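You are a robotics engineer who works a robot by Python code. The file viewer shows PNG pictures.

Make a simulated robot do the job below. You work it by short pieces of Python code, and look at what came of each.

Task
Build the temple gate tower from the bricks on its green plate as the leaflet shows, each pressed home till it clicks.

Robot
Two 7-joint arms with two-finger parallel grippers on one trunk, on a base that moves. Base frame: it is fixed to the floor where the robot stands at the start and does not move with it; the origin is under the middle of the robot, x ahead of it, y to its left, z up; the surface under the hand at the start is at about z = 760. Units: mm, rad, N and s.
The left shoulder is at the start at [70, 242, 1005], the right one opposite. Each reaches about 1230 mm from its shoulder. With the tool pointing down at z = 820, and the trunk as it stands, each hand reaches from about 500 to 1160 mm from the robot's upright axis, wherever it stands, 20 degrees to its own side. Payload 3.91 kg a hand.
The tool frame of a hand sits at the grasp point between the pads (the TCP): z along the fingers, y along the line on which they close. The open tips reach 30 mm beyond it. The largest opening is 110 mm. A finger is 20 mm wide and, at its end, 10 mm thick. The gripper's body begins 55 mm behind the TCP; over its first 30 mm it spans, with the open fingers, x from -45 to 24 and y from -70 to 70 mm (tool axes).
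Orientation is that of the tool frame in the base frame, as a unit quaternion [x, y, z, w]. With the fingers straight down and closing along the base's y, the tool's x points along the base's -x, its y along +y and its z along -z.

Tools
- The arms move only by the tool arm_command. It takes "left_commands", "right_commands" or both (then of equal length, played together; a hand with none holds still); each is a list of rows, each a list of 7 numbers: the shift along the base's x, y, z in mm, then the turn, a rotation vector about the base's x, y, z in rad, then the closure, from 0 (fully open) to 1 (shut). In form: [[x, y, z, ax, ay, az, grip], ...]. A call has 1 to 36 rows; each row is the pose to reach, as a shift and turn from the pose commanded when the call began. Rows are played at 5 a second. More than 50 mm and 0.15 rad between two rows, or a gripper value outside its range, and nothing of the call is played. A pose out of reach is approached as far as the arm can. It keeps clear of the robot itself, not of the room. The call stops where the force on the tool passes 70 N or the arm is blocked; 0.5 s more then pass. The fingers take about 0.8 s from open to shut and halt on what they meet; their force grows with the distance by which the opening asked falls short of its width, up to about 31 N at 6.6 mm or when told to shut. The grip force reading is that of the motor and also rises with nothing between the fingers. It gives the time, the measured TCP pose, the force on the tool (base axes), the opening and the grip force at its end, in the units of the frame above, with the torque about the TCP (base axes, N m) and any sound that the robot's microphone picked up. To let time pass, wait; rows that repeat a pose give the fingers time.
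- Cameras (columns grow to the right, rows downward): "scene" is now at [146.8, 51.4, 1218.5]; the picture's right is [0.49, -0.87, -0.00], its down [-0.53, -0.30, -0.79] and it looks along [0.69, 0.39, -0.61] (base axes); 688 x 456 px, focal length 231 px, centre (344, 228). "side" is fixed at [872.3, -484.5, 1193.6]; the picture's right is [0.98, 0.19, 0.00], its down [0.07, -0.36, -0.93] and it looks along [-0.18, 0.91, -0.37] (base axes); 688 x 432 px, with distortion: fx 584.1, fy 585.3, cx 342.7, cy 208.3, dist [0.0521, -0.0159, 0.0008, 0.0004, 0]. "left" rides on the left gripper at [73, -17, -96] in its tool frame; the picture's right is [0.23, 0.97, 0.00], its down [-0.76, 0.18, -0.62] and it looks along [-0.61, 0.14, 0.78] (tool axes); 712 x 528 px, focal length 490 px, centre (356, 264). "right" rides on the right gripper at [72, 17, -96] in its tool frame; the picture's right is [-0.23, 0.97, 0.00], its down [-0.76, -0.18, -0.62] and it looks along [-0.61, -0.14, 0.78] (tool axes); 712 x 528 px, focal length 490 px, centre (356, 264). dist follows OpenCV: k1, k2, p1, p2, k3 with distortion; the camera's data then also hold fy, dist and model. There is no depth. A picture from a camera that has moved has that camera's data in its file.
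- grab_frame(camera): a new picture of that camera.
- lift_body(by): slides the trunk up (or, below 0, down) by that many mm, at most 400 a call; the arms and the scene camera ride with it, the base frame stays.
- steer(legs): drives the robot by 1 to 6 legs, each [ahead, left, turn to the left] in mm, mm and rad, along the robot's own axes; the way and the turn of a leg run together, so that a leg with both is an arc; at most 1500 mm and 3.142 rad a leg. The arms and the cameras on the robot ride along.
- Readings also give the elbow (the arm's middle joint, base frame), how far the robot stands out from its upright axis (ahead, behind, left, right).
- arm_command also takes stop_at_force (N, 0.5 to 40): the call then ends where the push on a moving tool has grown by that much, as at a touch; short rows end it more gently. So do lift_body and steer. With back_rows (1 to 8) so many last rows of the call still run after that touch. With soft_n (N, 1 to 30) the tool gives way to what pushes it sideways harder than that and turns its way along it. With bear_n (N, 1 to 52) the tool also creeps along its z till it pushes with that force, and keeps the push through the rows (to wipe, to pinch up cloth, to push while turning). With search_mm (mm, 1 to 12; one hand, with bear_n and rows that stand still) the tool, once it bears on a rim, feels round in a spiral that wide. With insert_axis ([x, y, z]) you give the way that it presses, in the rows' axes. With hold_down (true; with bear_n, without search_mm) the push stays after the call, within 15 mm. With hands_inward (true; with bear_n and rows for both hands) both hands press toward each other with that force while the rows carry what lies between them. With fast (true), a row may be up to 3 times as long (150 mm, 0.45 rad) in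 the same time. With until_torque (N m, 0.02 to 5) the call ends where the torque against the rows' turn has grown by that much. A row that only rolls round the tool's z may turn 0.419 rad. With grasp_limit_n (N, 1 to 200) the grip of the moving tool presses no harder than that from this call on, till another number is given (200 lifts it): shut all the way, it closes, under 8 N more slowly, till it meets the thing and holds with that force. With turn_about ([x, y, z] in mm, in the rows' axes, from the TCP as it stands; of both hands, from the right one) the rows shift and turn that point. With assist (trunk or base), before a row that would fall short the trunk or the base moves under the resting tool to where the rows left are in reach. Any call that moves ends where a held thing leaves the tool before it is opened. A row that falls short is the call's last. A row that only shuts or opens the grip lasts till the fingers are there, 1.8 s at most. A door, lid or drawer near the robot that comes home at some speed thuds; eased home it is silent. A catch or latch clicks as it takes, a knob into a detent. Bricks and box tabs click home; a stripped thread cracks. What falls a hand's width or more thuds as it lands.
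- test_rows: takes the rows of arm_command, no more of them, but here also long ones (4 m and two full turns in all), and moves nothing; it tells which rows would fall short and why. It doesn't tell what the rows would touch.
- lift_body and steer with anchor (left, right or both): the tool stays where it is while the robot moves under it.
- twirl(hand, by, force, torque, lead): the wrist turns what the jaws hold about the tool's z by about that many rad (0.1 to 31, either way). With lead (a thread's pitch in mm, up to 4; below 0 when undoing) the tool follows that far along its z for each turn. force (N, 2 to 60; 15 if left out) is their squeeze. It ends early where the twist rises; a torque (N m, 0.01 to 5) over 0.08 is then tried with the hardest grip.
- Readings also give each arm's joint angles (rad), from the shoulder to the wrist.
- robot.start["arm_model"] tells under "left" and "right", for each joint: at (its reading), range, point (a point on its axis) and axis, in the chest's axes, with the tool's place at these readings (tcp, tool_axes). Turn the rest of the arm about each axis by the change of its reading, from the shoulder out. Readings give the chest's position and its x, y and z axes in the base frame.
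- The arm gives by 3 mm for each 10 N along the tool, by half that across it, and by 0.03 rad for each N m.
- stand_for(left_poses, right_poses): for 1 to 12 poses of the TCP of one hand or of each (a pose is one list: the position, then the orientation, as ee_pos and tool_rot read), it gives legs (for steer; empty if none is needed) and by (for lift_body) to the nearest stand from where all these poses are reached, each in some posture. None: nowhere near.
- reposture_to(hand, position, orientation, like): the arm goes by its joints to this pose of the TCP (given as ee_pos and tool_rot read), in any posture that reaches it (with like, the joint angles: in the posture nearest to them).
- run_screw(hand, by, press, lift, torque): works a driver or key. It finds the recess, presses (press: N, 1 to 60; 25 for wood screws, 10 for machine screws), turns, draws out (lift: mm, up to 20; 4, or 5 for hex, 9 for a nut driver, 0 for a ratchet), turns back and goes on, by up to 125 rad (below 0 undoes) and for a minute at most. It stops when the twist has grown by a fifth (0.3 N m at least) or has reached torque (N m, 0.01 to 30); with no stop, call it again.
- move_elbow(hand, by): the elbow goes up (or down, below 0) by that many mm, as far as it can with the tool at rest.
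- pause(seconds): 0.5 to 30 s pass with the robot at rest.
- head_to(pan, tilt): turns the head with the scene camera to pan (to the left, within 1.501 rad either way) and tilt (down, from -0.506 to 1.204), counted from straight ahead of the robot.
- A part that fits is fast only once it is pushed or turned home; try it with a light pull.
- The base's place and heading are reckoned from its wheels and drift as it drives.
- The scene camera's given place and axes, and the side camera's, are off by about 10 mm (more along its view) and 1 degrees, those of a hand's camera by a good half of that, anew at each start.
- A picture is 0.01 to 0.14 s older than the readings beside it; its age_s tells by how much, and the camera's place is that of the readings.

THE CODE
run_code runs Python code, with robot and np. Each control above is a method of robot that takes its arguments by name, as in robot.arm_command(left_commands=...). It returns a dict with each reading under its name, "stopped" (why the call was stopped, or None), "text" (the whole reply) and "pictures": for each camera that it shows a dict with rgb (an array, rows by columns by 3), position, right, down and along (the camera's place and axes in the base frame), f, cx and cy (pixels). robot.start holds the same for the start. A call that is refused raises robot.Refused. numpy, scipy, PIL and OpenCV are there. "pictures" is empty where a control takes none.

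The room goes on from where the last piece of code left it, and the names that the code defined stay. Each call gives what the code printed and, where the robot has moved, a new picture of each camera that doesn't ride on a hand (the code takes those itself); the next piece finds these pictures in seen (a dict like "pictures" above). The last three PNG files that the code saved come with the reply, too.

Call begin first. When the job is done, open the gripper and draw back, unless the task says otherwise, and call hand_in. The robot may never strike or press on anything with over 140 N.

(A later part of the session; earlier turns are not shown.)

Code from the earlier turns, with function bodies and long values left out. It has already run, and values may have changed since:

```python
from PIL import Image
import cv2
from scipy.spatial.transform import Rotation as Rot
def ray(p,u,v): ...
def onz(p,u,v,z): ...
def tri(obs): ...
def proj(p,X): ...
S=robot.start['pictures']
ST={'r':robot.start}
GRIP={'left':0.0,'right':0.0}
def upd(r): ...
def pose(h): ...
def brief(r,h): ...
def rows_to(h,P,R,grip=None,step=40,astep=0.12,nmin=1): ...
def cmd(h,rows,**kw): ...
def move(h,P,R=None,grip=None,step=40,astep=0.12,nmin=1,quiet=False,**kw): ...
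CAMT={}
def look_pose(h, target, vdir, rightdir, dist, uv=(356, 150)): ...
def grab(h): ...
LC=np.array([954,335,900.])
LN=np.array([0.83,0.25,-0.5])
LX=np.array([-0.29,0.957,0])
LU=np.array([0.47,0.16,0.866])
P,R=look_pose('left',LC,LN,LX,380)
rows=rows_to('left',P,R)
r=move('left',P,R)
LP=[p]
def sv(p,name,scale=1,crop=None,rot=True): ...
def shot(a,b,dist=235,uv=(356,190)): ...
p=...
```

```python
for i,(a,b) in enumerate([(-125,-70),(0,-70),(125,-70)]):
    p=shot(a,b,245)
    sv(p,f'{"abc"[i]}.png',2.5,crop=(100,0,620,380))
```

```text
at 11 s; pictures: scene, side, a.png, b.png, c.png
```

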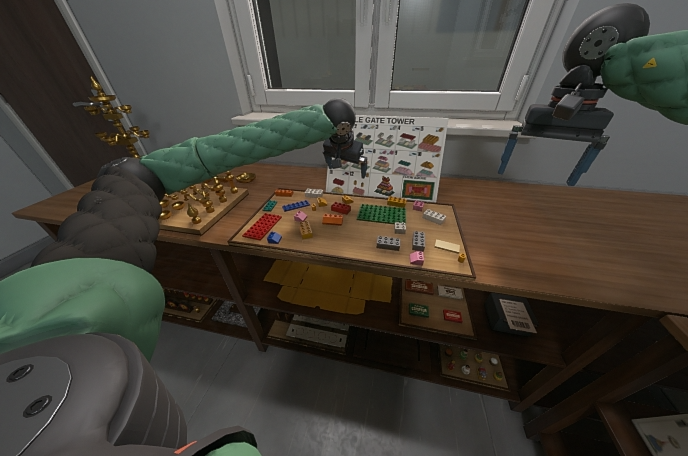

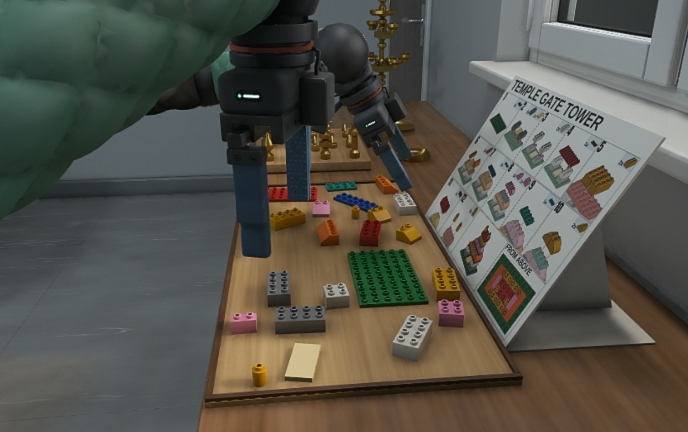

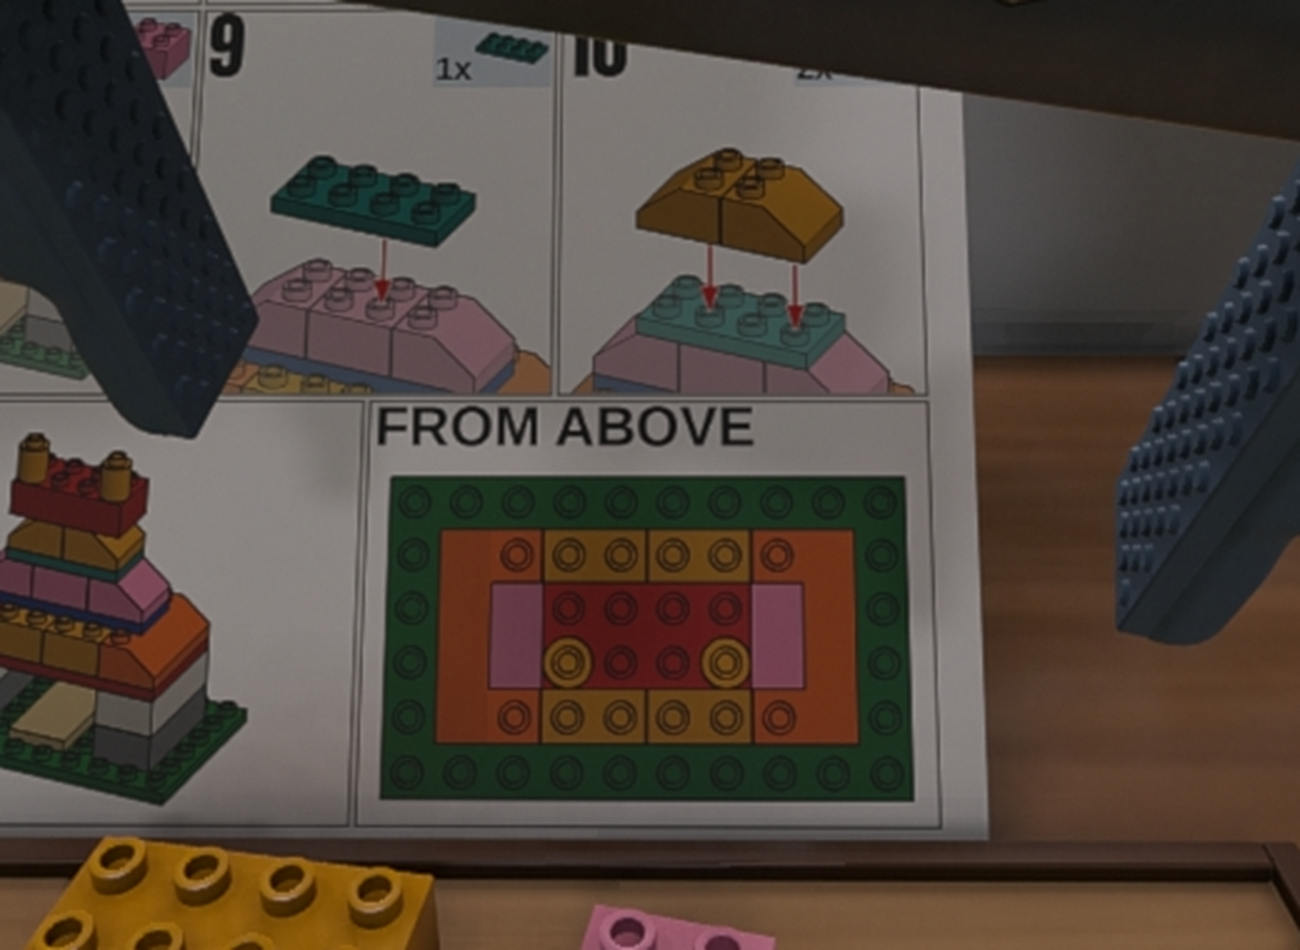

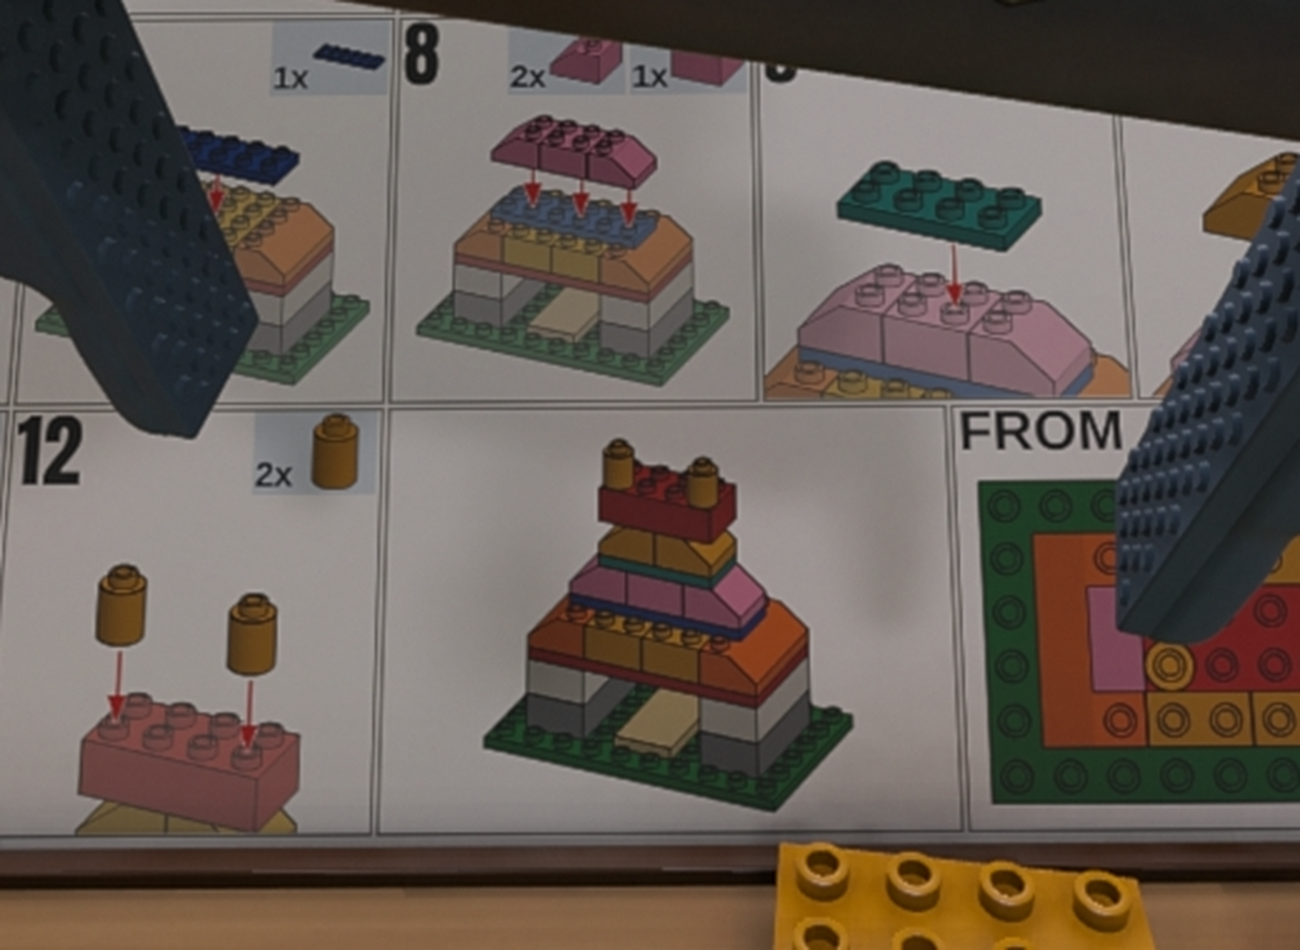

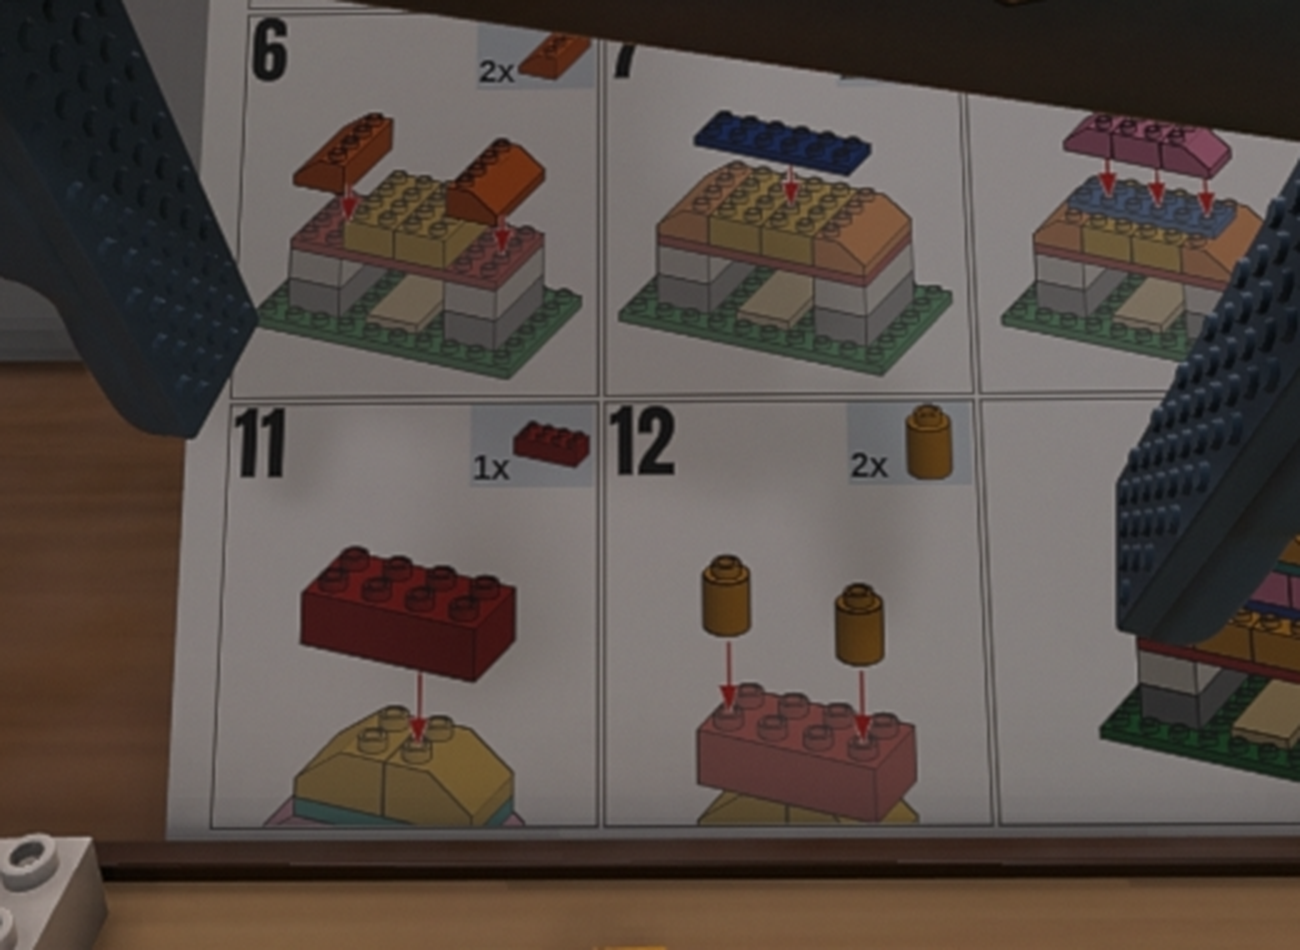

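```python
def Rdown(yaw):
    # yaw=0: tool x=-X, y=+Y
    return Rot.from_euler('z',yaw).as_matrix()@np.diag([-1.,1,-1])
p0,_=pose('left')
r=move('left',[700,380,960],Rdown(0.28))
r=upd(robot.lift_body(by=130)); brief(r,'left')
r=move('right',[600,-380,1130],Rdown(0))
r=move('left',[760,260,930],Rdown(0.28))
print(r['text'])
p=grab('left'); sv(p,'a.png',2)
```

```text
t 13.6 left pos [700.3, 379.9, 960.3] q [-0.14, 0.99, -0.003, -0.002] F [0.6, 0.3, -0.7] T [0.0, 0.02, -0.01] w 109.7 gf 0.0 stop None {}
t 15.7 left pos [701.2, 380.0, 1089.4] q [-0.14, 0.99, -0.003, -0.002] F [0.6, 0.4, -0.3] T [-0.01, -0.01, -0.01] w 109.7 gf 0.0 stop None {}
t 18.6 right pos [597.5, -381.5, 1134.2] q [0.001, 1.0, 0.0, 0.001] F [-0.1, -1.0, -0.3] T [0.02, 0.02, 0.0] w 110.1 gf 0.1 stop None {}
t 20.9 left pos [761.0, 261.6, 930.5] q [-0.14, 0.99, 0.002, 0.001] F [-0.3, -0.3, 0.0] T [0.01, 0.01, -0.01] w 109.7 gf 0.0 stop None {}
time: 20.9
left_ee_pos: [761.0, 261.6, 930.5]
left_tool_rot: [-0.14, 0.99, 0.002, 0.001]
left_force: [-0.3, -0.3, 0.0]
left_torque: [0.01, 0.01, -0.01]
left_grip_width: 109.7
left_grip_force: 0.0
left_joint angles: [1.368, 0.894, -1.311, 1.864, 1.47, -1.7, 1.227]
left_elbow: [430.5, 641.3, 1062.9]
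right_ee_pos: [596.3, -381.4, 1133.6]
right_tool_rot: [0.001, 1.0, 0.001, 0.001]
right_force: [0.0, 0.3, -0.5]
right_torque: [0.01, 0.0, 0.0]
right_grip_width: 110.1
right_grip_force: 0.0
right_joint angles: [1.778, 1.243, -1.386, 2.129, -1.312, 1.848, -2.213]
right_elbow: [275.6, -742.0, 1178.7]
left joints allow a turn about the tool's z of: [4.189, -1.745]
trunk travel left (down, up): [-574.0, 366.0]
robot x, y, heading: [-1.9, -0.7, -0.003]
stands out: [820.0, 270.0, 731.0, 830.0]
chest position: [9.2, -0.8, 1128.7]
chest axes: [[1.0, -0.0001, -0.0085], [0.0001, 1.0, 0.0009], [0.0085, -0.0009, 1.0]]
head pan, tilt: [0.508, 0.646]
at 21 s; pictures: scene, side, a.png
```

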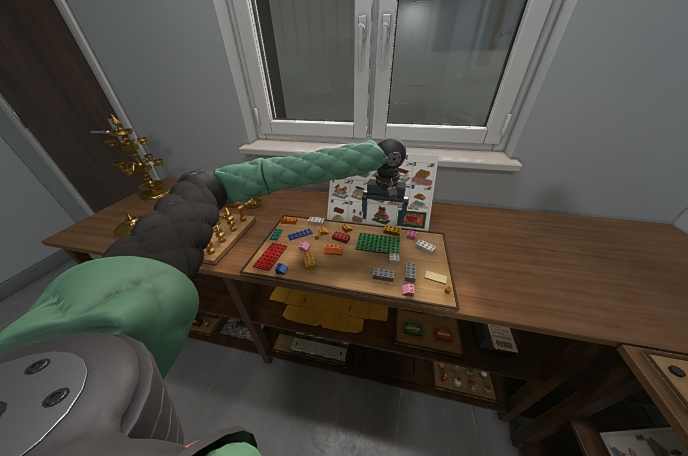

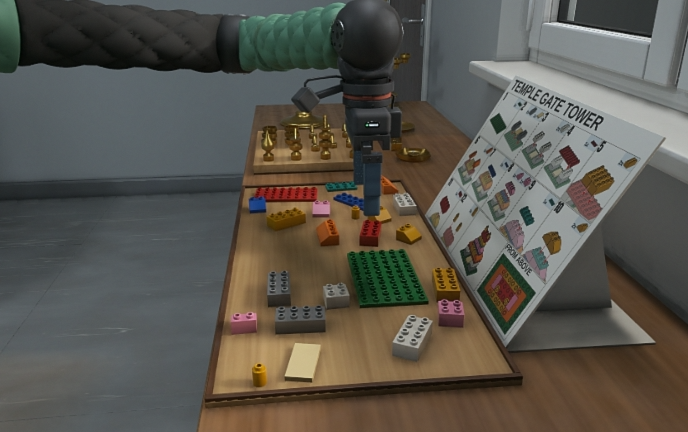

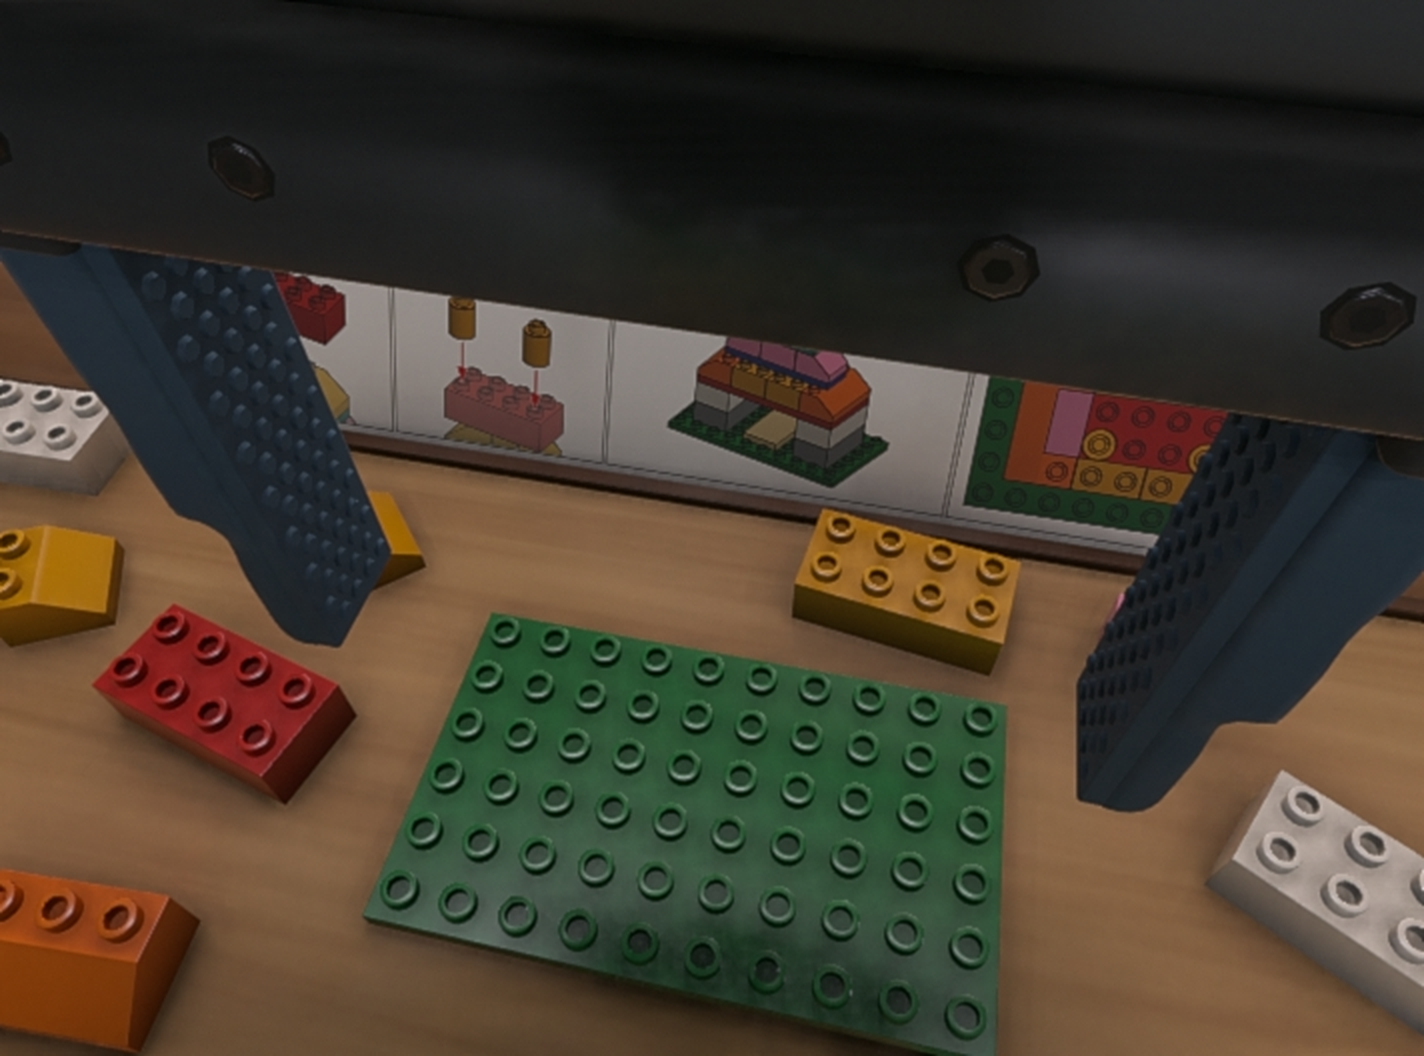

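```python
def snap(h='left'):
    r=robot.grab_frame(camera=h); p=dict(r['pictures'][h]); P,R=pose(h); p['P']=P;p['R']=R; p['h']=h
    p['q']=list(ST['r'][h+'_joint angles']); p['w']=ST['r'][h+'_grip_width']
    return p
p=snap()
def un(x,y,s=2,crop=(0,0,712,528)):
    # from rotated, scaled picture to original pixel coordinates
    return crop[2]-x/s-0.5+0.0, crop[3]-y/s-0.5
cs=[un(*a) for a in [(400,888),(966,1017),(982,717),(507,630)]]
for z in (765,775,785):
    X=np.array([onz(p,u,v,z) for u,v in cs]); print(z,X.mean(0),np.linalg.norm(X[1]-X[0])/9,np.linalg.norm(X[2]-X[3])/9,np.linalg.norm(X[3]-X[0])/5,np.linalg.norm(X[2]-X[1])/5, np.arctan2(*(X[1]-X[0])[[1,0]]))
CAL=[p]
C0=X.mean(0)
r=move('left',[C0[0],C0[1],860],Rdown(0.28)); CAL.append(snap())
r=move('left',[C0[0],C0[1],860],Rdown(0.28-0.8)); CAL.append(snap())
r=move('left',[C0[0],C0[1],860],Rdown(0.28-np.pi/2)); CAL.append(snap()); print(r['left_joint angles'],r["left joints allow a turn about the tool's z of"])
sv(CAL[1],'a.png',2);sv(CAL[3],'b.png',2); sv(CAL[3],'c.png',8,crop=(280,80,440,200))
```

```text
765 [791.048 280.892 765.   ] 16.394998513414905 16.39599309342516 16.47884675876048 16.60514377852708 -1.2734032762252885
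775 [787.333 278.737 775.   ] 15.76731863158432 15.768275134258808 15.847956760339343 15.969418519012274 -1.273403276225288
785 [783.617 276.582 785.   ] 15.139638749753736 15.140557175092454 15.217066761918185 15.333693259497462 -1.2734032762252885
t 21.8 left pos [783.2, 276.8, 859.6] q [-0.137, 0.991, -0.002, -0.001] F [0.0, 0.3, 0.0] T [0.01, -0.02, 0.01] w 109.7 gf 0.0 stop None {}
t 23.7 left pos [783.6, 277.1, 860.6] q [0.258, 0.966, 0.002, 0.002] F [-0.4, 0.5, 0.8] T [0.01, -0.02, 0.04] w 109.7 gf 0.1 stop None {}
t 25.5 left pos [782.5, 275.2, 859.2] q [0.599, 0.801, 0.002, -0.003] F [0.6, -0.8, 0.8] T [0.02, 0.0, -0.02] w 109.7 gf 0.1 stop None {}
[1.346, 0.89, -1.405, 1.791, 1.422, -1.592, -0.396] [2.443, -3.316]
at 25 s; pictures: scene, side, a.png, b.png, c.png
```

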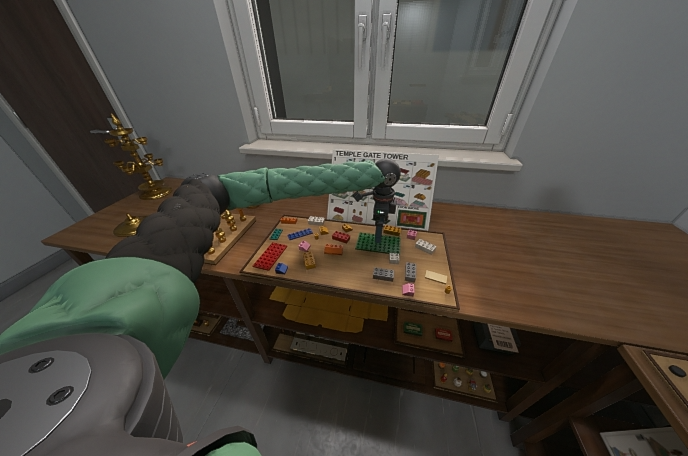

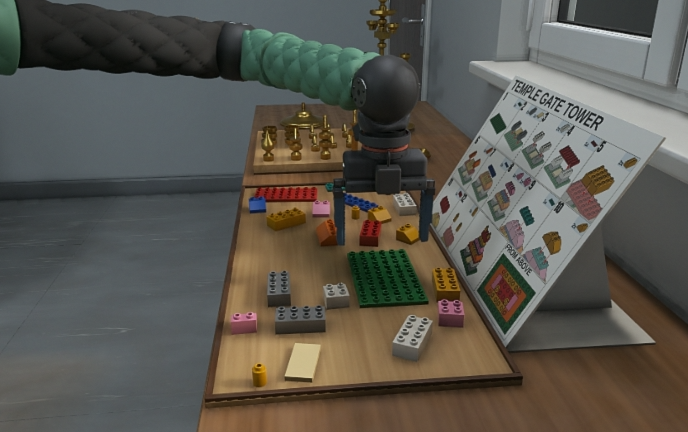

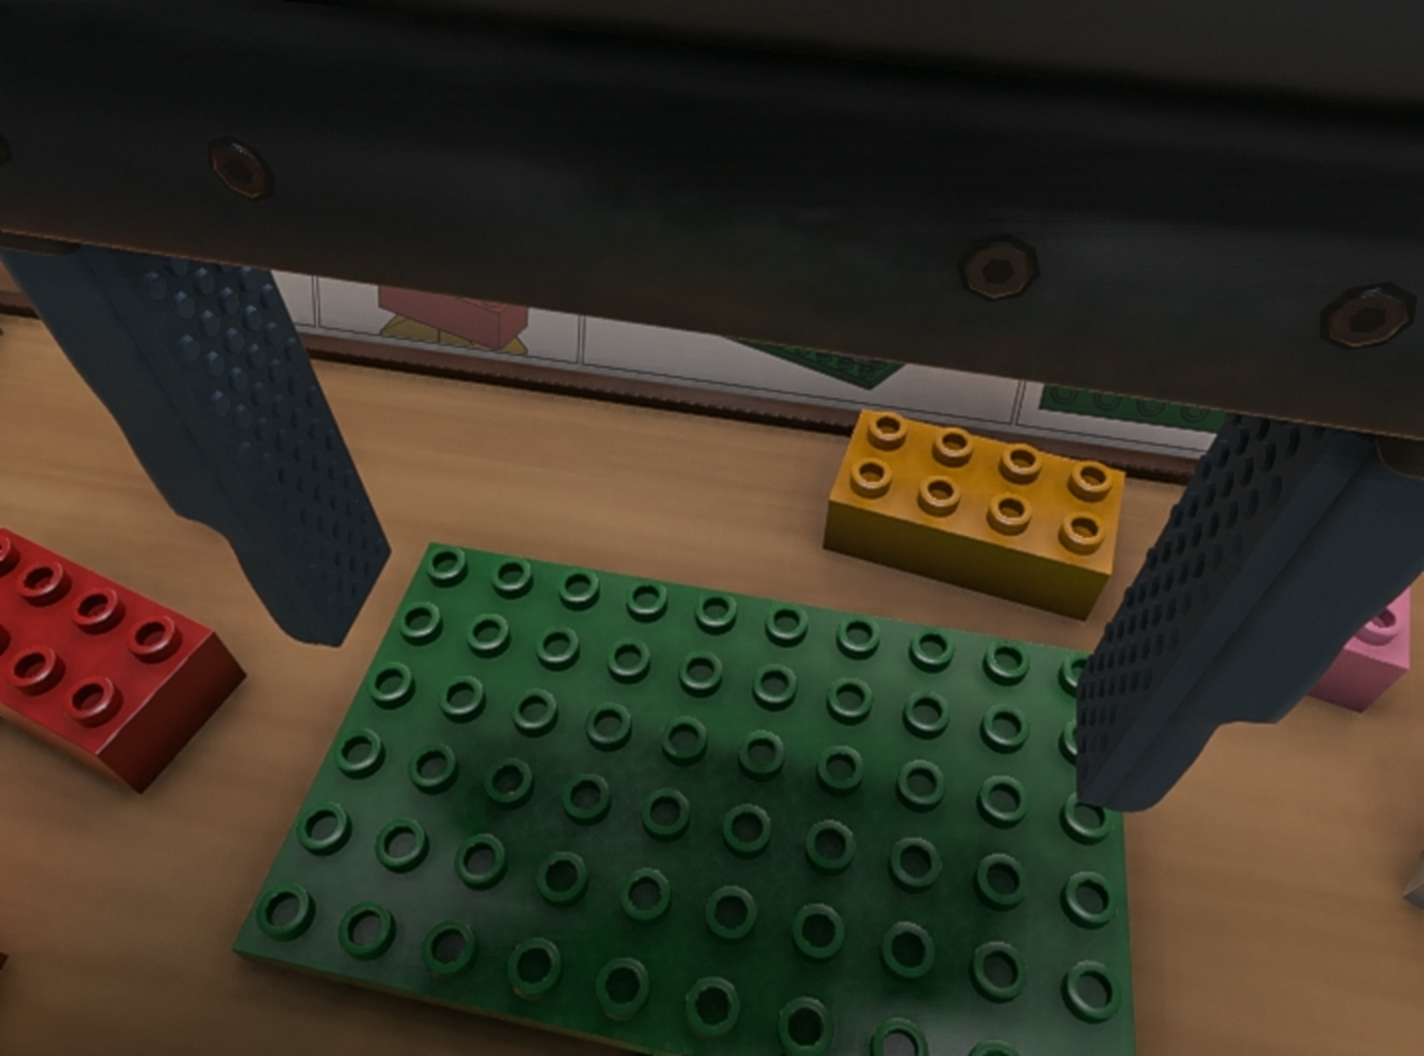

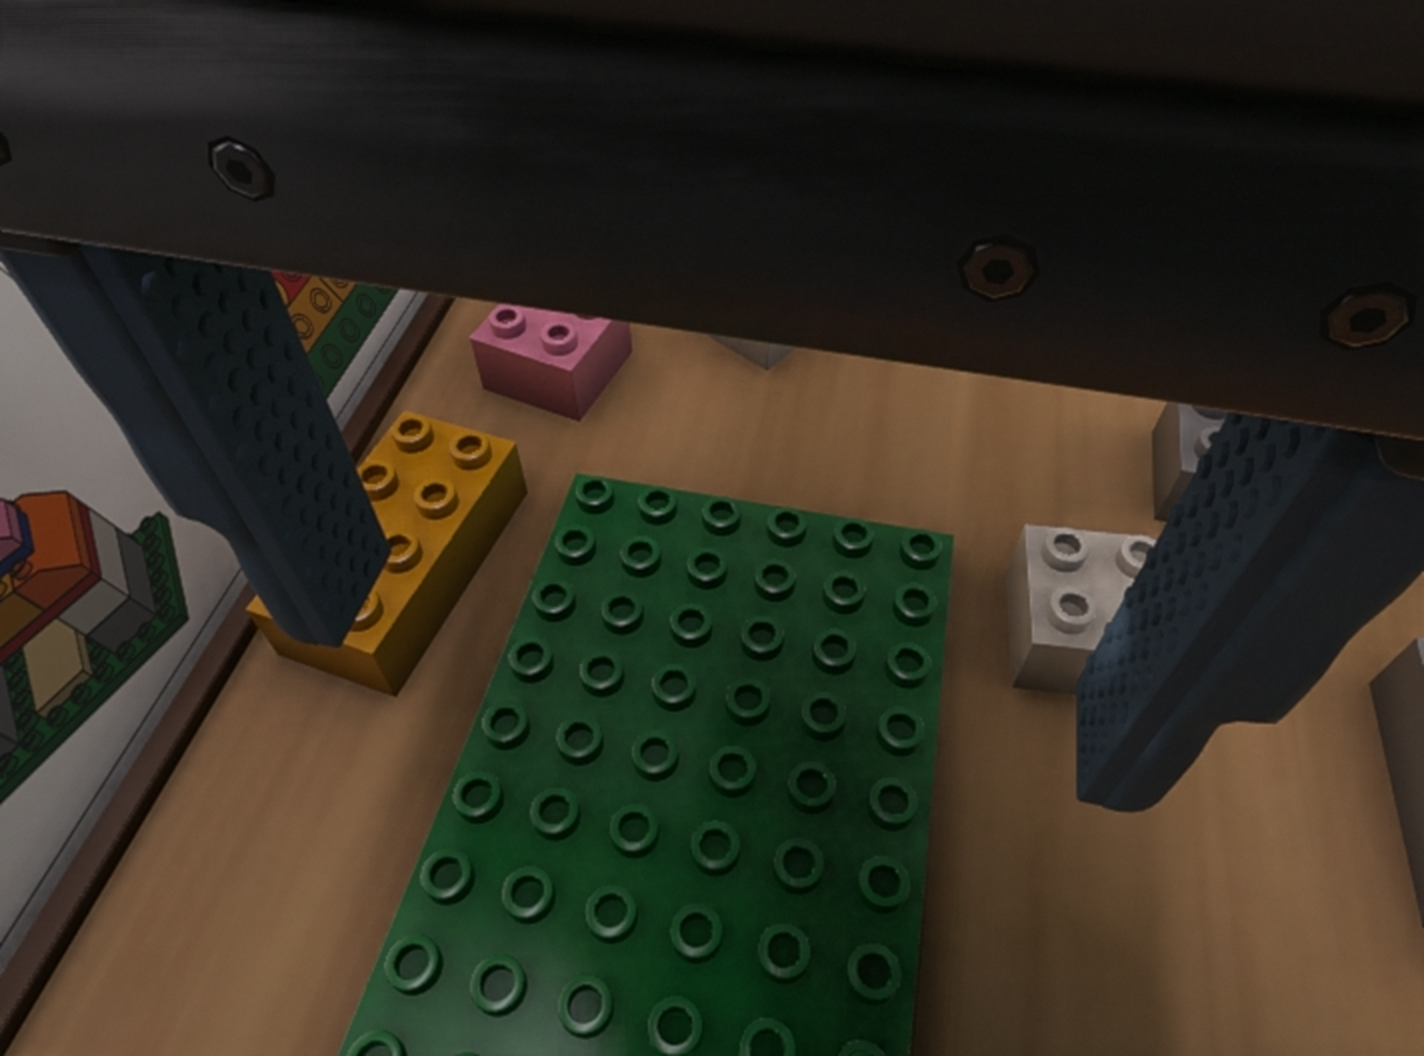

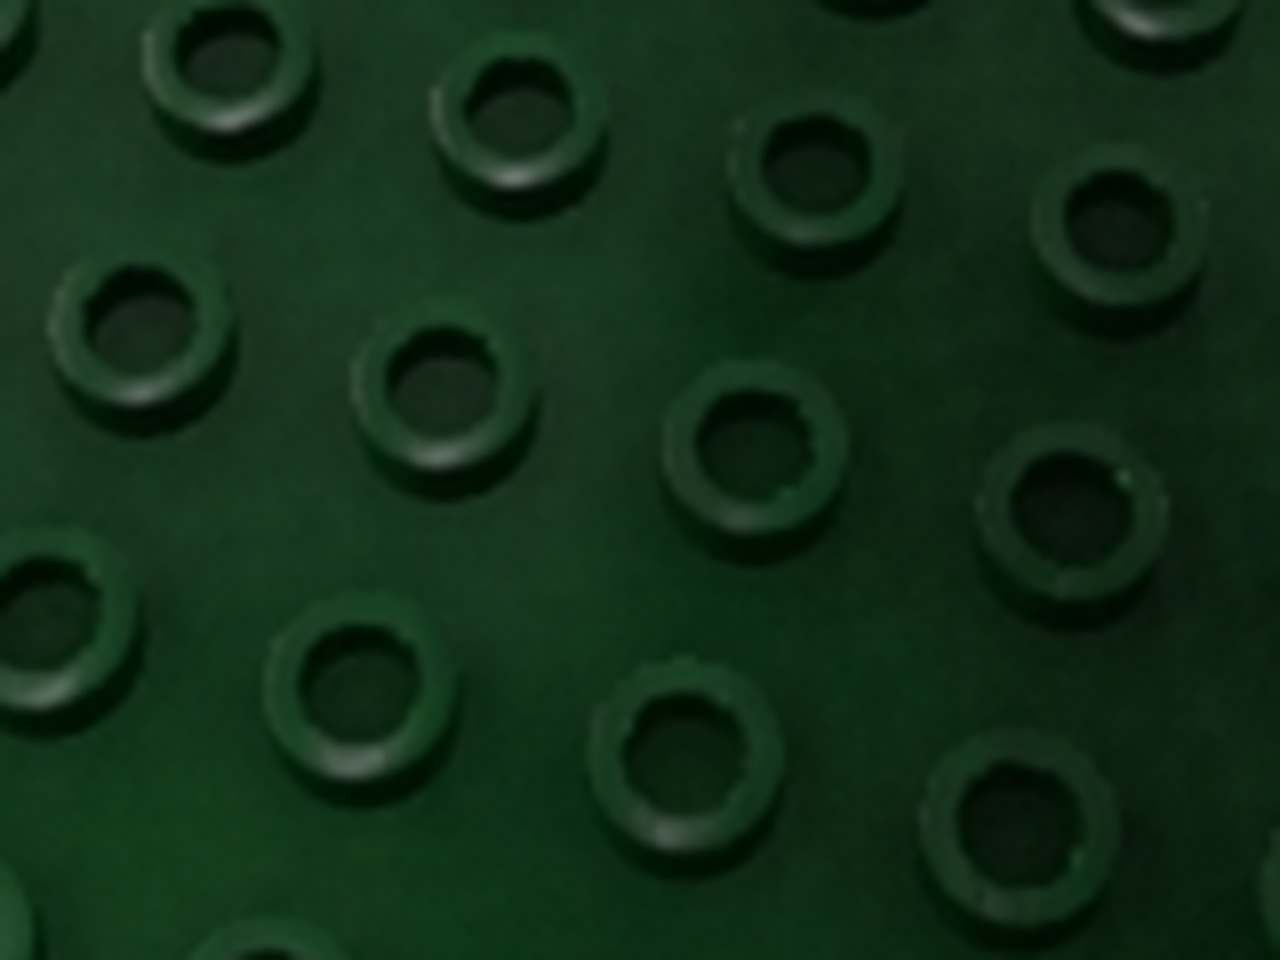

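```python
TH=0.297
EI=np.array([np.sin(TH),-np.cos(TH),0]);EJ=np.array([np.cos(TH),np.sin(TH),0]);EZ=np.array([0,0,1.])
C0=np.array([788,279,0.])
for (a,b,z,yaw) in [(0,0,830,TH-np.pi/2),(30,0,900,TH-np.pi/2),(-20,-10,960,TH-np.pi/2),(0,0,870,TH-2.3),(0,-10,870,TH-np.pi),(0,0,870,TH-np.pi/2),(0,0,830,TH),(0,0,860,TH+0.8),(0,0,850,TH+1.5)]:
    r=move('left',C0+EI*a+EJ*b+EZ*z,Rdown(yaw),quiet=True); CAL.append(snap()); print(r['stopped'],r['left_ee_pos'],r['left_tool_rot'],r['left_joint angles'], (CAL[-1]['R'].T@(CAL[-1]['position']-CAL[-1]['P'])))
sv(CAL[8],'a.png',1);sv(CAL[-1],'b.png',1)
```

```text
None [788.9, 279.8, 830.5] [0.595, 0.804, 0.0, 0.0] [1.323, 0.888, -1.428, 1.768, 1.401, -1.545, -0.405] [ 73.451 -17.601 -96.2  ]
None [796.1, 248.6, 899.2] [0.594, 0.804, 0.0, 0.0] [1.386, 0.84, -1.381, 1.766, 1.452, -1.637, -0.365] [ 72.803 -16.645 -96.5  ]
None [773.5, 297.7, 960.4] [0.595, 0.804, 0.0, 0.001] [1.452, 0.932, -1.354, 1.822, 1.525, -1.698, -0.396] [ 71.496 -17.411 -95.936]
None [787.9, 277.5, 870.8] [0.844, 0.536, -0.001, 0.001] [1.367, 0.892, -1.41, 1.784, 1.442, -1.59, -1.131] [ 73.751 -17.365 -95.915]
None [778.3, 275.9, 868.6] [0.989, 0.148, -0.003, -0.003] [1.377, 0.899, -1.433, 1.803, 1.447, -1.587, -1.95] [ 71.186 -17.822 -95.341]
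None [787.4, 279.3, 870.7] [0.594, 0.804, 0.004, -0.002] [1.37, 0.89, -1.405, 1.785, 1.435, -1.609, -0.389] [ 73.044 -17.253 -96.291]
None [788.1, 277.9, 831.5] [-0.152, 0.988, 0.002, 0.0] [1.271, 0.88, -1.349, 1.77, 1.374, -1.593, 1.171] [ 71.839 -14.503 -94.702]
None [786.7, 281.4, 858.5] [-0.52, 0.854, -0.002, 0.0] [1.253, 0.878, -1.278, 1.777, 1.377, -1.646, 1.957] [ 71.124 -17.952 -95.991]
None [788.8, 278.0, 849.2] [0.782, -0.624, -0.003, -0.003] [1.22, 0.864, -1.246, 1.773, 1.351, -1.669, 2.655] [ 72.779 -16.98  -95.801]
at 42 s; pictures: scene, side, a.png, b.png
```

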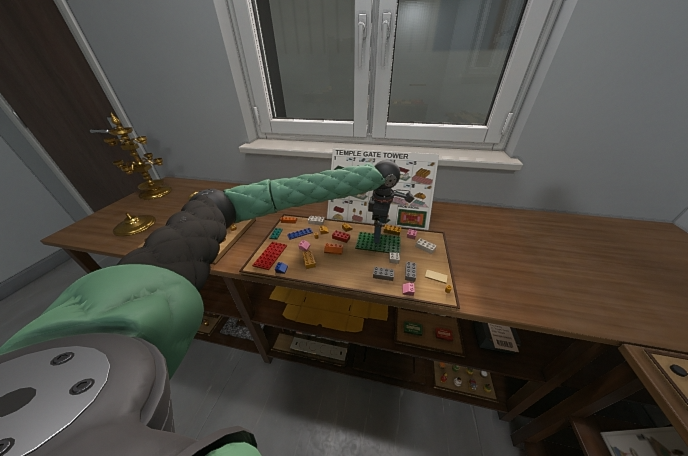

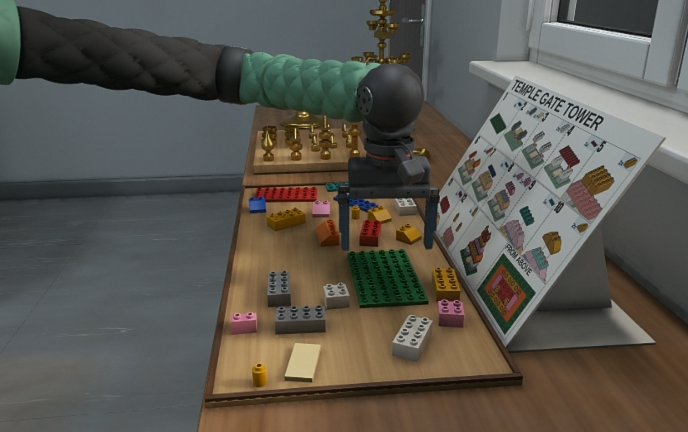

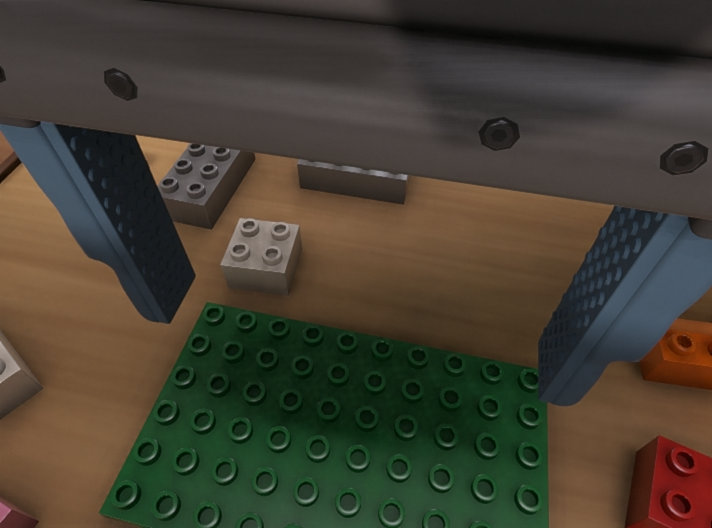

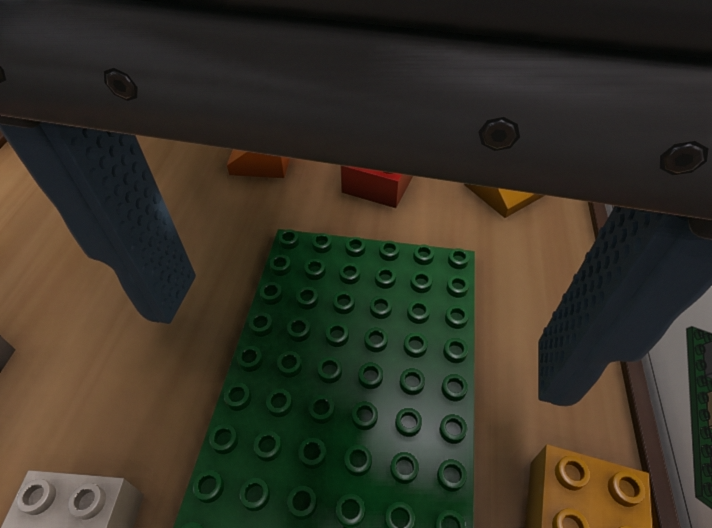

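```python
from scipy.ndimage import map_coordinates, gaussian_filter
from scipy.optimize import least_squares, minimize
def camRt(p):
    Rc=np.stack([p['right'],p['down'],p['along']],1);U,_,Vt=np.linalg.svd(Rc);return U@Vt,np.array(p['position'],float)
def mkcam(Rc,t,p=None):
    d=dict(p) if p else {'f':490.,'cx':356.,'cy':264.}
    d.update(position=np.array(t),right=Rc[:,0],down=Rc[:,1],along=Rc[:,2]);return d
def lum(p):
    if 'L' not in p:
        a=p['rgb'].astype(float); p['L']=gaussian_filter(np.log(a@np.array([.33,.34,.33])+8),0.6)
    return p['L']
def samp(im,uv):
    return map_coordinates(im,[uv[...,1],uv[...,0]],order=1,mode='nearest')
AN=np.arange(24)*2*np.pi/24; CIRC=np.stack([np.cos(AN),np.sin(AN),0*AN],1)
def ringscore(p,C,Rb=np.eye(3),r1=2.45,r2=3.55):
    # C (n,3) centres of stud tops
    L=lum(p);c=CIRC@Rb.T
    a=samp(L,proj(p,(C[:,None,:]+c*r1).reshape(-1,3))).reshape(len(C),-1)
    b=samp(L,proj(p,(C[:,None,:]+c*r2).reshape(-1,3))).reshape(len(C),-1)
    return np.tanh((b-a)/0.35).mean(1)
def gripmask(w=110):
    m=np.ones((528,712),np.uint8)
    cv2.fillPoly(m,[np.array([(0,303),(712,408),(712,528),(0,528)])],0)
    if w>105:
        cv2.fillPoly(m,[np.array([(0,290),(0,250),(70,163),(100,160),(135,118),(178,120),(178,195),(100,330)])],0)
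        cv2.fillPoly(m,[np.array([(512,252),(538,200),(565,202),(605,258),(628,268),(712,395),(712,420),(575,400)])],0)
    return m
GM=gripmask()
def visible(p,C,mask=None,rad=5):
    mask=GM if mask is None else mask
    uv=proj(p,(C[:,None,:]+CIRC[::3]*rad).reshape(-1,3))
    ok=(uv[:,0]>1)&(uv[:,0]<710)&(uv[:,1]>1)&(uv[:,1]<526)
    ok&=mask[np.clip(uv[:,1].astype(int),0,527),np.clip(uv[:,0].astype(int),0,711)]>0
    return ok.reshape(len(C),-1).all(1)
def grid2(r,s):
    g=np.arange(-r,r+1e-6,s);return np.array([(a,b,0) for a in g for b in g])
def find_studs(p,C,Rb=np.eye(3),rng=2.0):
    out=[];sc=[]
    G=grid2(rng,0.4)@Rb.T;G2=grid2(0.4,0.08)@Rb.T
    for c in C:
        s=ringscore(p,c+G,Rb);c1=c+G[s.argmax()]
        s=ringscore(p,c1+G2,Rb);w=np.exp((s-s.max())/0.01);c2=c1+(G2*w[:,None]).sum(0)/w.sum()
        out.append(c2);sc.append(s.max())
    return np.array(out),np.array(sc)
def coarse(p,C,rng=7,st=0.7):
    G=grid2(rng,st);s=np.array([ringscore(p,C+g).mean() for g in G]);return G[s.argmax()],s.max()
PITCH=16.0
GP=np.array([((i-4.5)*PITCH,(j-2.5)*PITCH,0) for i in range(10) for j in range(6)])
def Rz(a): return Rot.from_euler('z',a).as_matrix()
RP=np.stack([EI,EJ,EZ],1)
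OBS=[]
for k,p in enumerate(CAL):
    C=np.array([788.3,279.3,772.])+GP@RP.T
    v=visible(p,C,rad=8)
    g,s=coarse(p,C[v])
    v=visible(p,C+g)
    F,sc=find_studs(p,C[v]+g)
    ok=sc>0.45
    uv=proj(p,F[ok]);X=GP[v][ok]
    Rc,t=camRt(p)
    def res(x):
        return (proj(mkcam(Rot.from_rotvec(x[:3]).as_matrix()@Rc,t+x[3:]),np.array([788.3,279.3,772.])+X@RP.T)-uv).ravel()
    o=least_squares(res,np.zeros(6),loss='soft_l1',f_scale=0.3)
    OBS.append((X,uv))
    print(k,g,round(s,2),v.sum(),ok.sum(),'rms',np.sqrt(np.mean(o.fun**2)).round(3),'in cam',Rc.T@o.x[:3]*1000,Rc.T@o.x[3:])
```

```text
0 [0.7 0.7 0. ] 0.79 60 60 rms 0.293 in cam [-4.466  6.206  5.255] [-2.48  -1.991  0.437]
1 [ 0.7 -1.4  0. ] 0.88 53 53 rms 0.169 in cam [-6.074  5.631  3.107] [ 0.181 -1.436  0.719]
2 [ 0.7 -1.4  0. ] 0.88 49 49 rms 0.127 in cam [-2.237  8.798  6.116] [-0.682 -1.619  0.205]
3 [ 1.4 -3.5  0. ] 0.9 45 45 rms 0.104 in cam [-2.411  6.919  4.71 ] [-0.78  -3.596 -1.008]
4 [ 1.4 -4.2  0. ] 0.89 48 48 rms 0.118 in cam [-0.365  6.519  5.729] [-0.562 -3.594 -0.898]
5 [ 0.7 -3.5  0. ] 0.92 31 31 rms 0.086 in cam [-4.662  5.517  4.102] [-0.374 -4.299 -1.211]
6 [ 0.  -4.2  0. ] 0.76 46 44 rms 0.097 in cam [-8.008  6.822  6.732] [-0.407 -5.612 -1.342]
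7 [-0.7 -4.2  0. ] 0.91 46 46 rms 0.087 in cam [-2.654  7.855  7.752] [-2.266 -4.381 -1.273]
8 [-4.2 -3.5  0. ] 0.9 46 46 rms 0.109 in cam [1.865 4.497 6.552] [-2.316 -4.102 -3.478]
9 [ 0.7 -3.5  0. ] 0.92 45 45 rms 0.095 in cam [-2.421  8.635  4.913] [-0.967 -3.564 -0.586]
10 [0.  2.1 0. ] 0.86 49 49 rms 0.184 in cam [-4.834  2.973  5.76 ] [-2.301 -2.088 -0.017]
11 [-1.4  3.5  0. ] 0.8 45 45 rms 0.778 in cam [0.734 4.467 2.879] [-3.291 -2.87  -0.205]
12 [-4.2  0.   0. ] 0.82 46 46 rms 0.737 in cam [-4.893  5.631  6.805] [-4.806 -2.771 -0.418]
at 42 s; pictures: none, as the robot has not moved
```

```python
def pnp_plate(p,cam0,Xw,iters=2,mask=None,thr=0.45):
    cam=cam0
    for it in range(iters):
        v=visible(cam,Xw,mask); idx=np.where(v)[0]
        F,sc=find_studs(cam,Xw[v],rng=2.0 if it==0 else 1.2); ok=sc>thr
        uv=proj(cam,F[ok]);idx=idx[ok]
        Rc,t=camRt(cam)
        f=lambda x:(proj(mkcam(Rot.from_rotvec(x[:3]).as_matrix()@Rc,t+x[3:]),Xw[idx])-uv).ravel()
        o=least_squares(f,np.zeros(6),loss='soft_l1',f_scale=0.3)
        cam=mkcam(Rot.from_rotvec(o.x[:3]).as_matrix()@Rc,t+o.x[3:],p)
    return cam,idx,uv,np.sqrt(np.mean(o.fun**2))
Xw0=np.array([788.3,279.3,772.])+GP@RP.T
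PN=[]
for k,p in enumerate(CAL):
    lum(p)
    Rc,t=camRt(p)
    c0=mkcam(Rc@Rot.from_rotvec(np.array([-3,6.5,5.5])/1000).as_matrix(),t+Rc@np.array([-1.5,-3.5,-0.8]),p)
    g,s=coarse(c0,Xw0[visible(c0,Xw0,rad=8)],5)
    c0['position']=c0['position']-g
    cam,idx,uv,rms=pnp_plate(p,c0,Xw0,3)
    PN.append((cam,idx,uv)); print(k,len(idx),rms.round(3))
def solve_he(use,pitch_free=True,tilt=False):
    def f(x):
        Rp=Rot.from_rotvec([x[11]*tilt,x[12]*tilt,x[9]]).as_matrix();s=1+x[10]*pitch_free;c=np.array([788.3,279.3,772.])
        out=[]
        for p,(cam,_,_) in zip(CAL,PN):
            Rm,tm=camRt(cam);Rm=Rp@Rm;tm=c+x[6:9]+Rp@(tm-c)*s
            if use=='cam': Rc,t=camRt(p)
            else: Rc=p['R']@CAMT['left'][1];t=p['P']+p['R']@CAMT['left'][0]
            R2=Rc@Rot.from_rotvec(x[:3]).as_matrix();t2=t+Rc@x[3:6]
            lever=np.array([0,-17,140.])
            out.append(np.r_[(t2+R2@lever)-(tm+Rm@lever),Rot.from_matrix(R2@Rm.T).as_rotvec()*250])
        return np.r_[np.ravel(out),x[10:13]*1e-3]
    o=least_squares(f,np.zeros(13));return o
for use in ['cam','ee']:
  for pf,tl in [(1,0),(0,0),(0,1)]:
    o=solve_he(use,pf,tl);print(use,pf,tl,o.x[:3]*1000,o.x[3:6],o.x[6:9],o.x[9:]*1000,'rms',np.sqrt((o.fun[:-3].reshape(-1,6)**2).mean(0)))
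o=solve_he('cam',0,0);print(o.fun[:-3].reshape(-1,6))
```

```text
0 60 0.286
1 53 0.161
2 49 0.121
3 45 0.094
4 48 0.107
5 31 0.084
6 44 0.095
7 46 0.085
8 46 0.109
9 45 0.089
10 49 0.173
11 44 0.446
12 46 0.648
cam 1 0 [-3.271  6.054  6.096] [ -2.521  32.221 -46.007] [-1.508 -1.606 56.898] [-0.673  3.376  0.     0.   ] rms [0.46  0.779 0.438 0.57  0.559 0.323]
cam 0 0 [-3.271  6.072  6.074] [ -2.516  32.051 -45.368] [-1.52  -1.611 56.953] [-0.645  0.     0.     0.   ] rms [0.464 0.775 0.457 0.57  0.559 0.323]
cam 0 1 [-2.67   4.841  7.097] [ -2.342  31.387 -44.418] [-1.636 -1.605 55.742] [-2.205 -0.     0.052  1.618] rms [0.462 0.777 0.458 0.551 0.444 0.322]
ee 1 0 [-3.07   1.012 16.007] [-2.403 -7.562  5.251] [-1.236 -1.875 -6.25 ] [-12.662  -2.326   0.      0.   ] rms [0.647 0.571 0.482 0.627 0.496 0.372]
ee 0 0 [-3.07   1.019 15.998] [-2.409 -7.287  4.612] [-1.227 -1.872 -6.034] [-12.651   0.      0.      0.   ] rms [0.66  0.571 0.473 0.627 0.496 0.372]
ee 0 1 [-2.654  0.174 16.21 ] [-2.276 -7.96   5.535] [-1.336 -1.91  -7.216] [-13.339  -0.     -0.585   1.469] rms [0.648 0.556 0.476 0.589 0.438 0.371]
[[-0.313  0.367 -0.004 -0.096  0.317 -0.022]
 [ 0.516 -1.798 -0.195  0.033  0.952 -0.342]
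 [-1.104 -0.01  -0.242 -0.666 -0.006 -0.277]
 [ 0.178 -0.018  0.05  -0.111 -0.088 -0.259]
 [ 0.004  0.113  0.301 -0.61  -0.24  -0.019]
 [ 0.046 -0.086  0.146  0.48  -0.118 -0.145]
 [ 0.273 -0.65   0.608  0.919  0.832  0.174]
 [ 0.895  0.73   0.297 -0.013  0.761  0.185]
 [-0.456 -0.12  -1.265 -0.762  1.011  0.499]
 [-0.201 -0.086  0.333 -0.338  0.272 -0.494]
 [-0.049  0.769 -0.286  0.243  0.632  0.584]
 [ 0.242  1.522  0.464  1.178  0.344 -0.226]
 [-0.031 -0.734 -0.209 -0.41  -0.308  0.353]]
at 42 s; pictures: none, as the robot has not moved
```

```python
def overlay(p,cam,pts=None,lines=None,circles=None,name='a.png',scale=3,crop=None,rot=True,gain=1.0,Rb=np.eye(3)):
    crop=crop or (0,0,p['rgb'].shape[1],p['rgb'].shape[0])
    a=np.clip(p['rgb'][crop[1]:crop[3],crop[0]:crop[2]].astype(float)*gain,0,255).astype(np.uint8)
    im=cv2.resize(a,None,fx=scale,fy=scale,interpolation=cv2.INTER_CUBIC)
    T=lambda uv:np.round(((np.array(uv)-crop[:2]+0.5)*scale-0.5)*16).astype(np.int32)
    if pts is not None:
        for q in T(pts): cv2.circle(im,tuple(map(int,q)),24,(255,255,0),-1,cv2.LINE_AA,4)
    if circles is not None:
        for c in circles: cv2.polylines(im,[T(proj(cam,c+CIRC@Rb.T*3.0))],True,(255,0,255),1,cv2.LINE_AA,4)
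    if lines is not None:
        for l in lines: cv2.polylines(im,[T(proj(cam,np.array(l)))],False,(0,255,255),1,cv2.LINE_AA,4)
    im=Image.fromarray(im)
    if rot: im=im.rotate(180)
    im.save(name)
cam,idx,uv=PN[12]
overlay(CAL[12],cam,pts=uv,circles=Xw0[idx],crop=(200,0,540,320),scale=4,gain=1.5)
print((proj(cam,Xw0[idx])-uv).round(2).T)
```

```text
[[ 0.05  0.13  0.23  0.1   0.01 -0.04  0.08  0.09  0.02  0.16  0.05 -0.08 -0.03  0.21  0.12 -0.08 -0.08 -0.17 -0.1  -0.08  0.02 -0.13 -0.13 -0.07
  -0.13 -0.06 -0.04 -0.01  0.01 -0.13 -0.04  0.09 -0.   -0.29  0.99  2.94 -0.05 -0.01 -0.28 -0.14  0.13  0.11  0.16 -0.06 -0.1  -0.03]
 [-0.11 -0.18 -0.1  -0.14 -0.04  0.07 -0.14 -0.04  0.08  0.03  0.01  0.14 -0.15  0.01  0.04  0.06  0.08  0.11 -0.03  0.03  0.14  0.12  0.08  0.13
   0.07  0.09  0.16 -0.01 -0.2   0.1   0.08 -0.03  0.28  0.1  -4.14 -3.18 -0.01  0.18  0.24  0.08 -0.68 -0.33  0.04 -0.01  0.   -0.11]]
at 42 s; pictures: a.png
```

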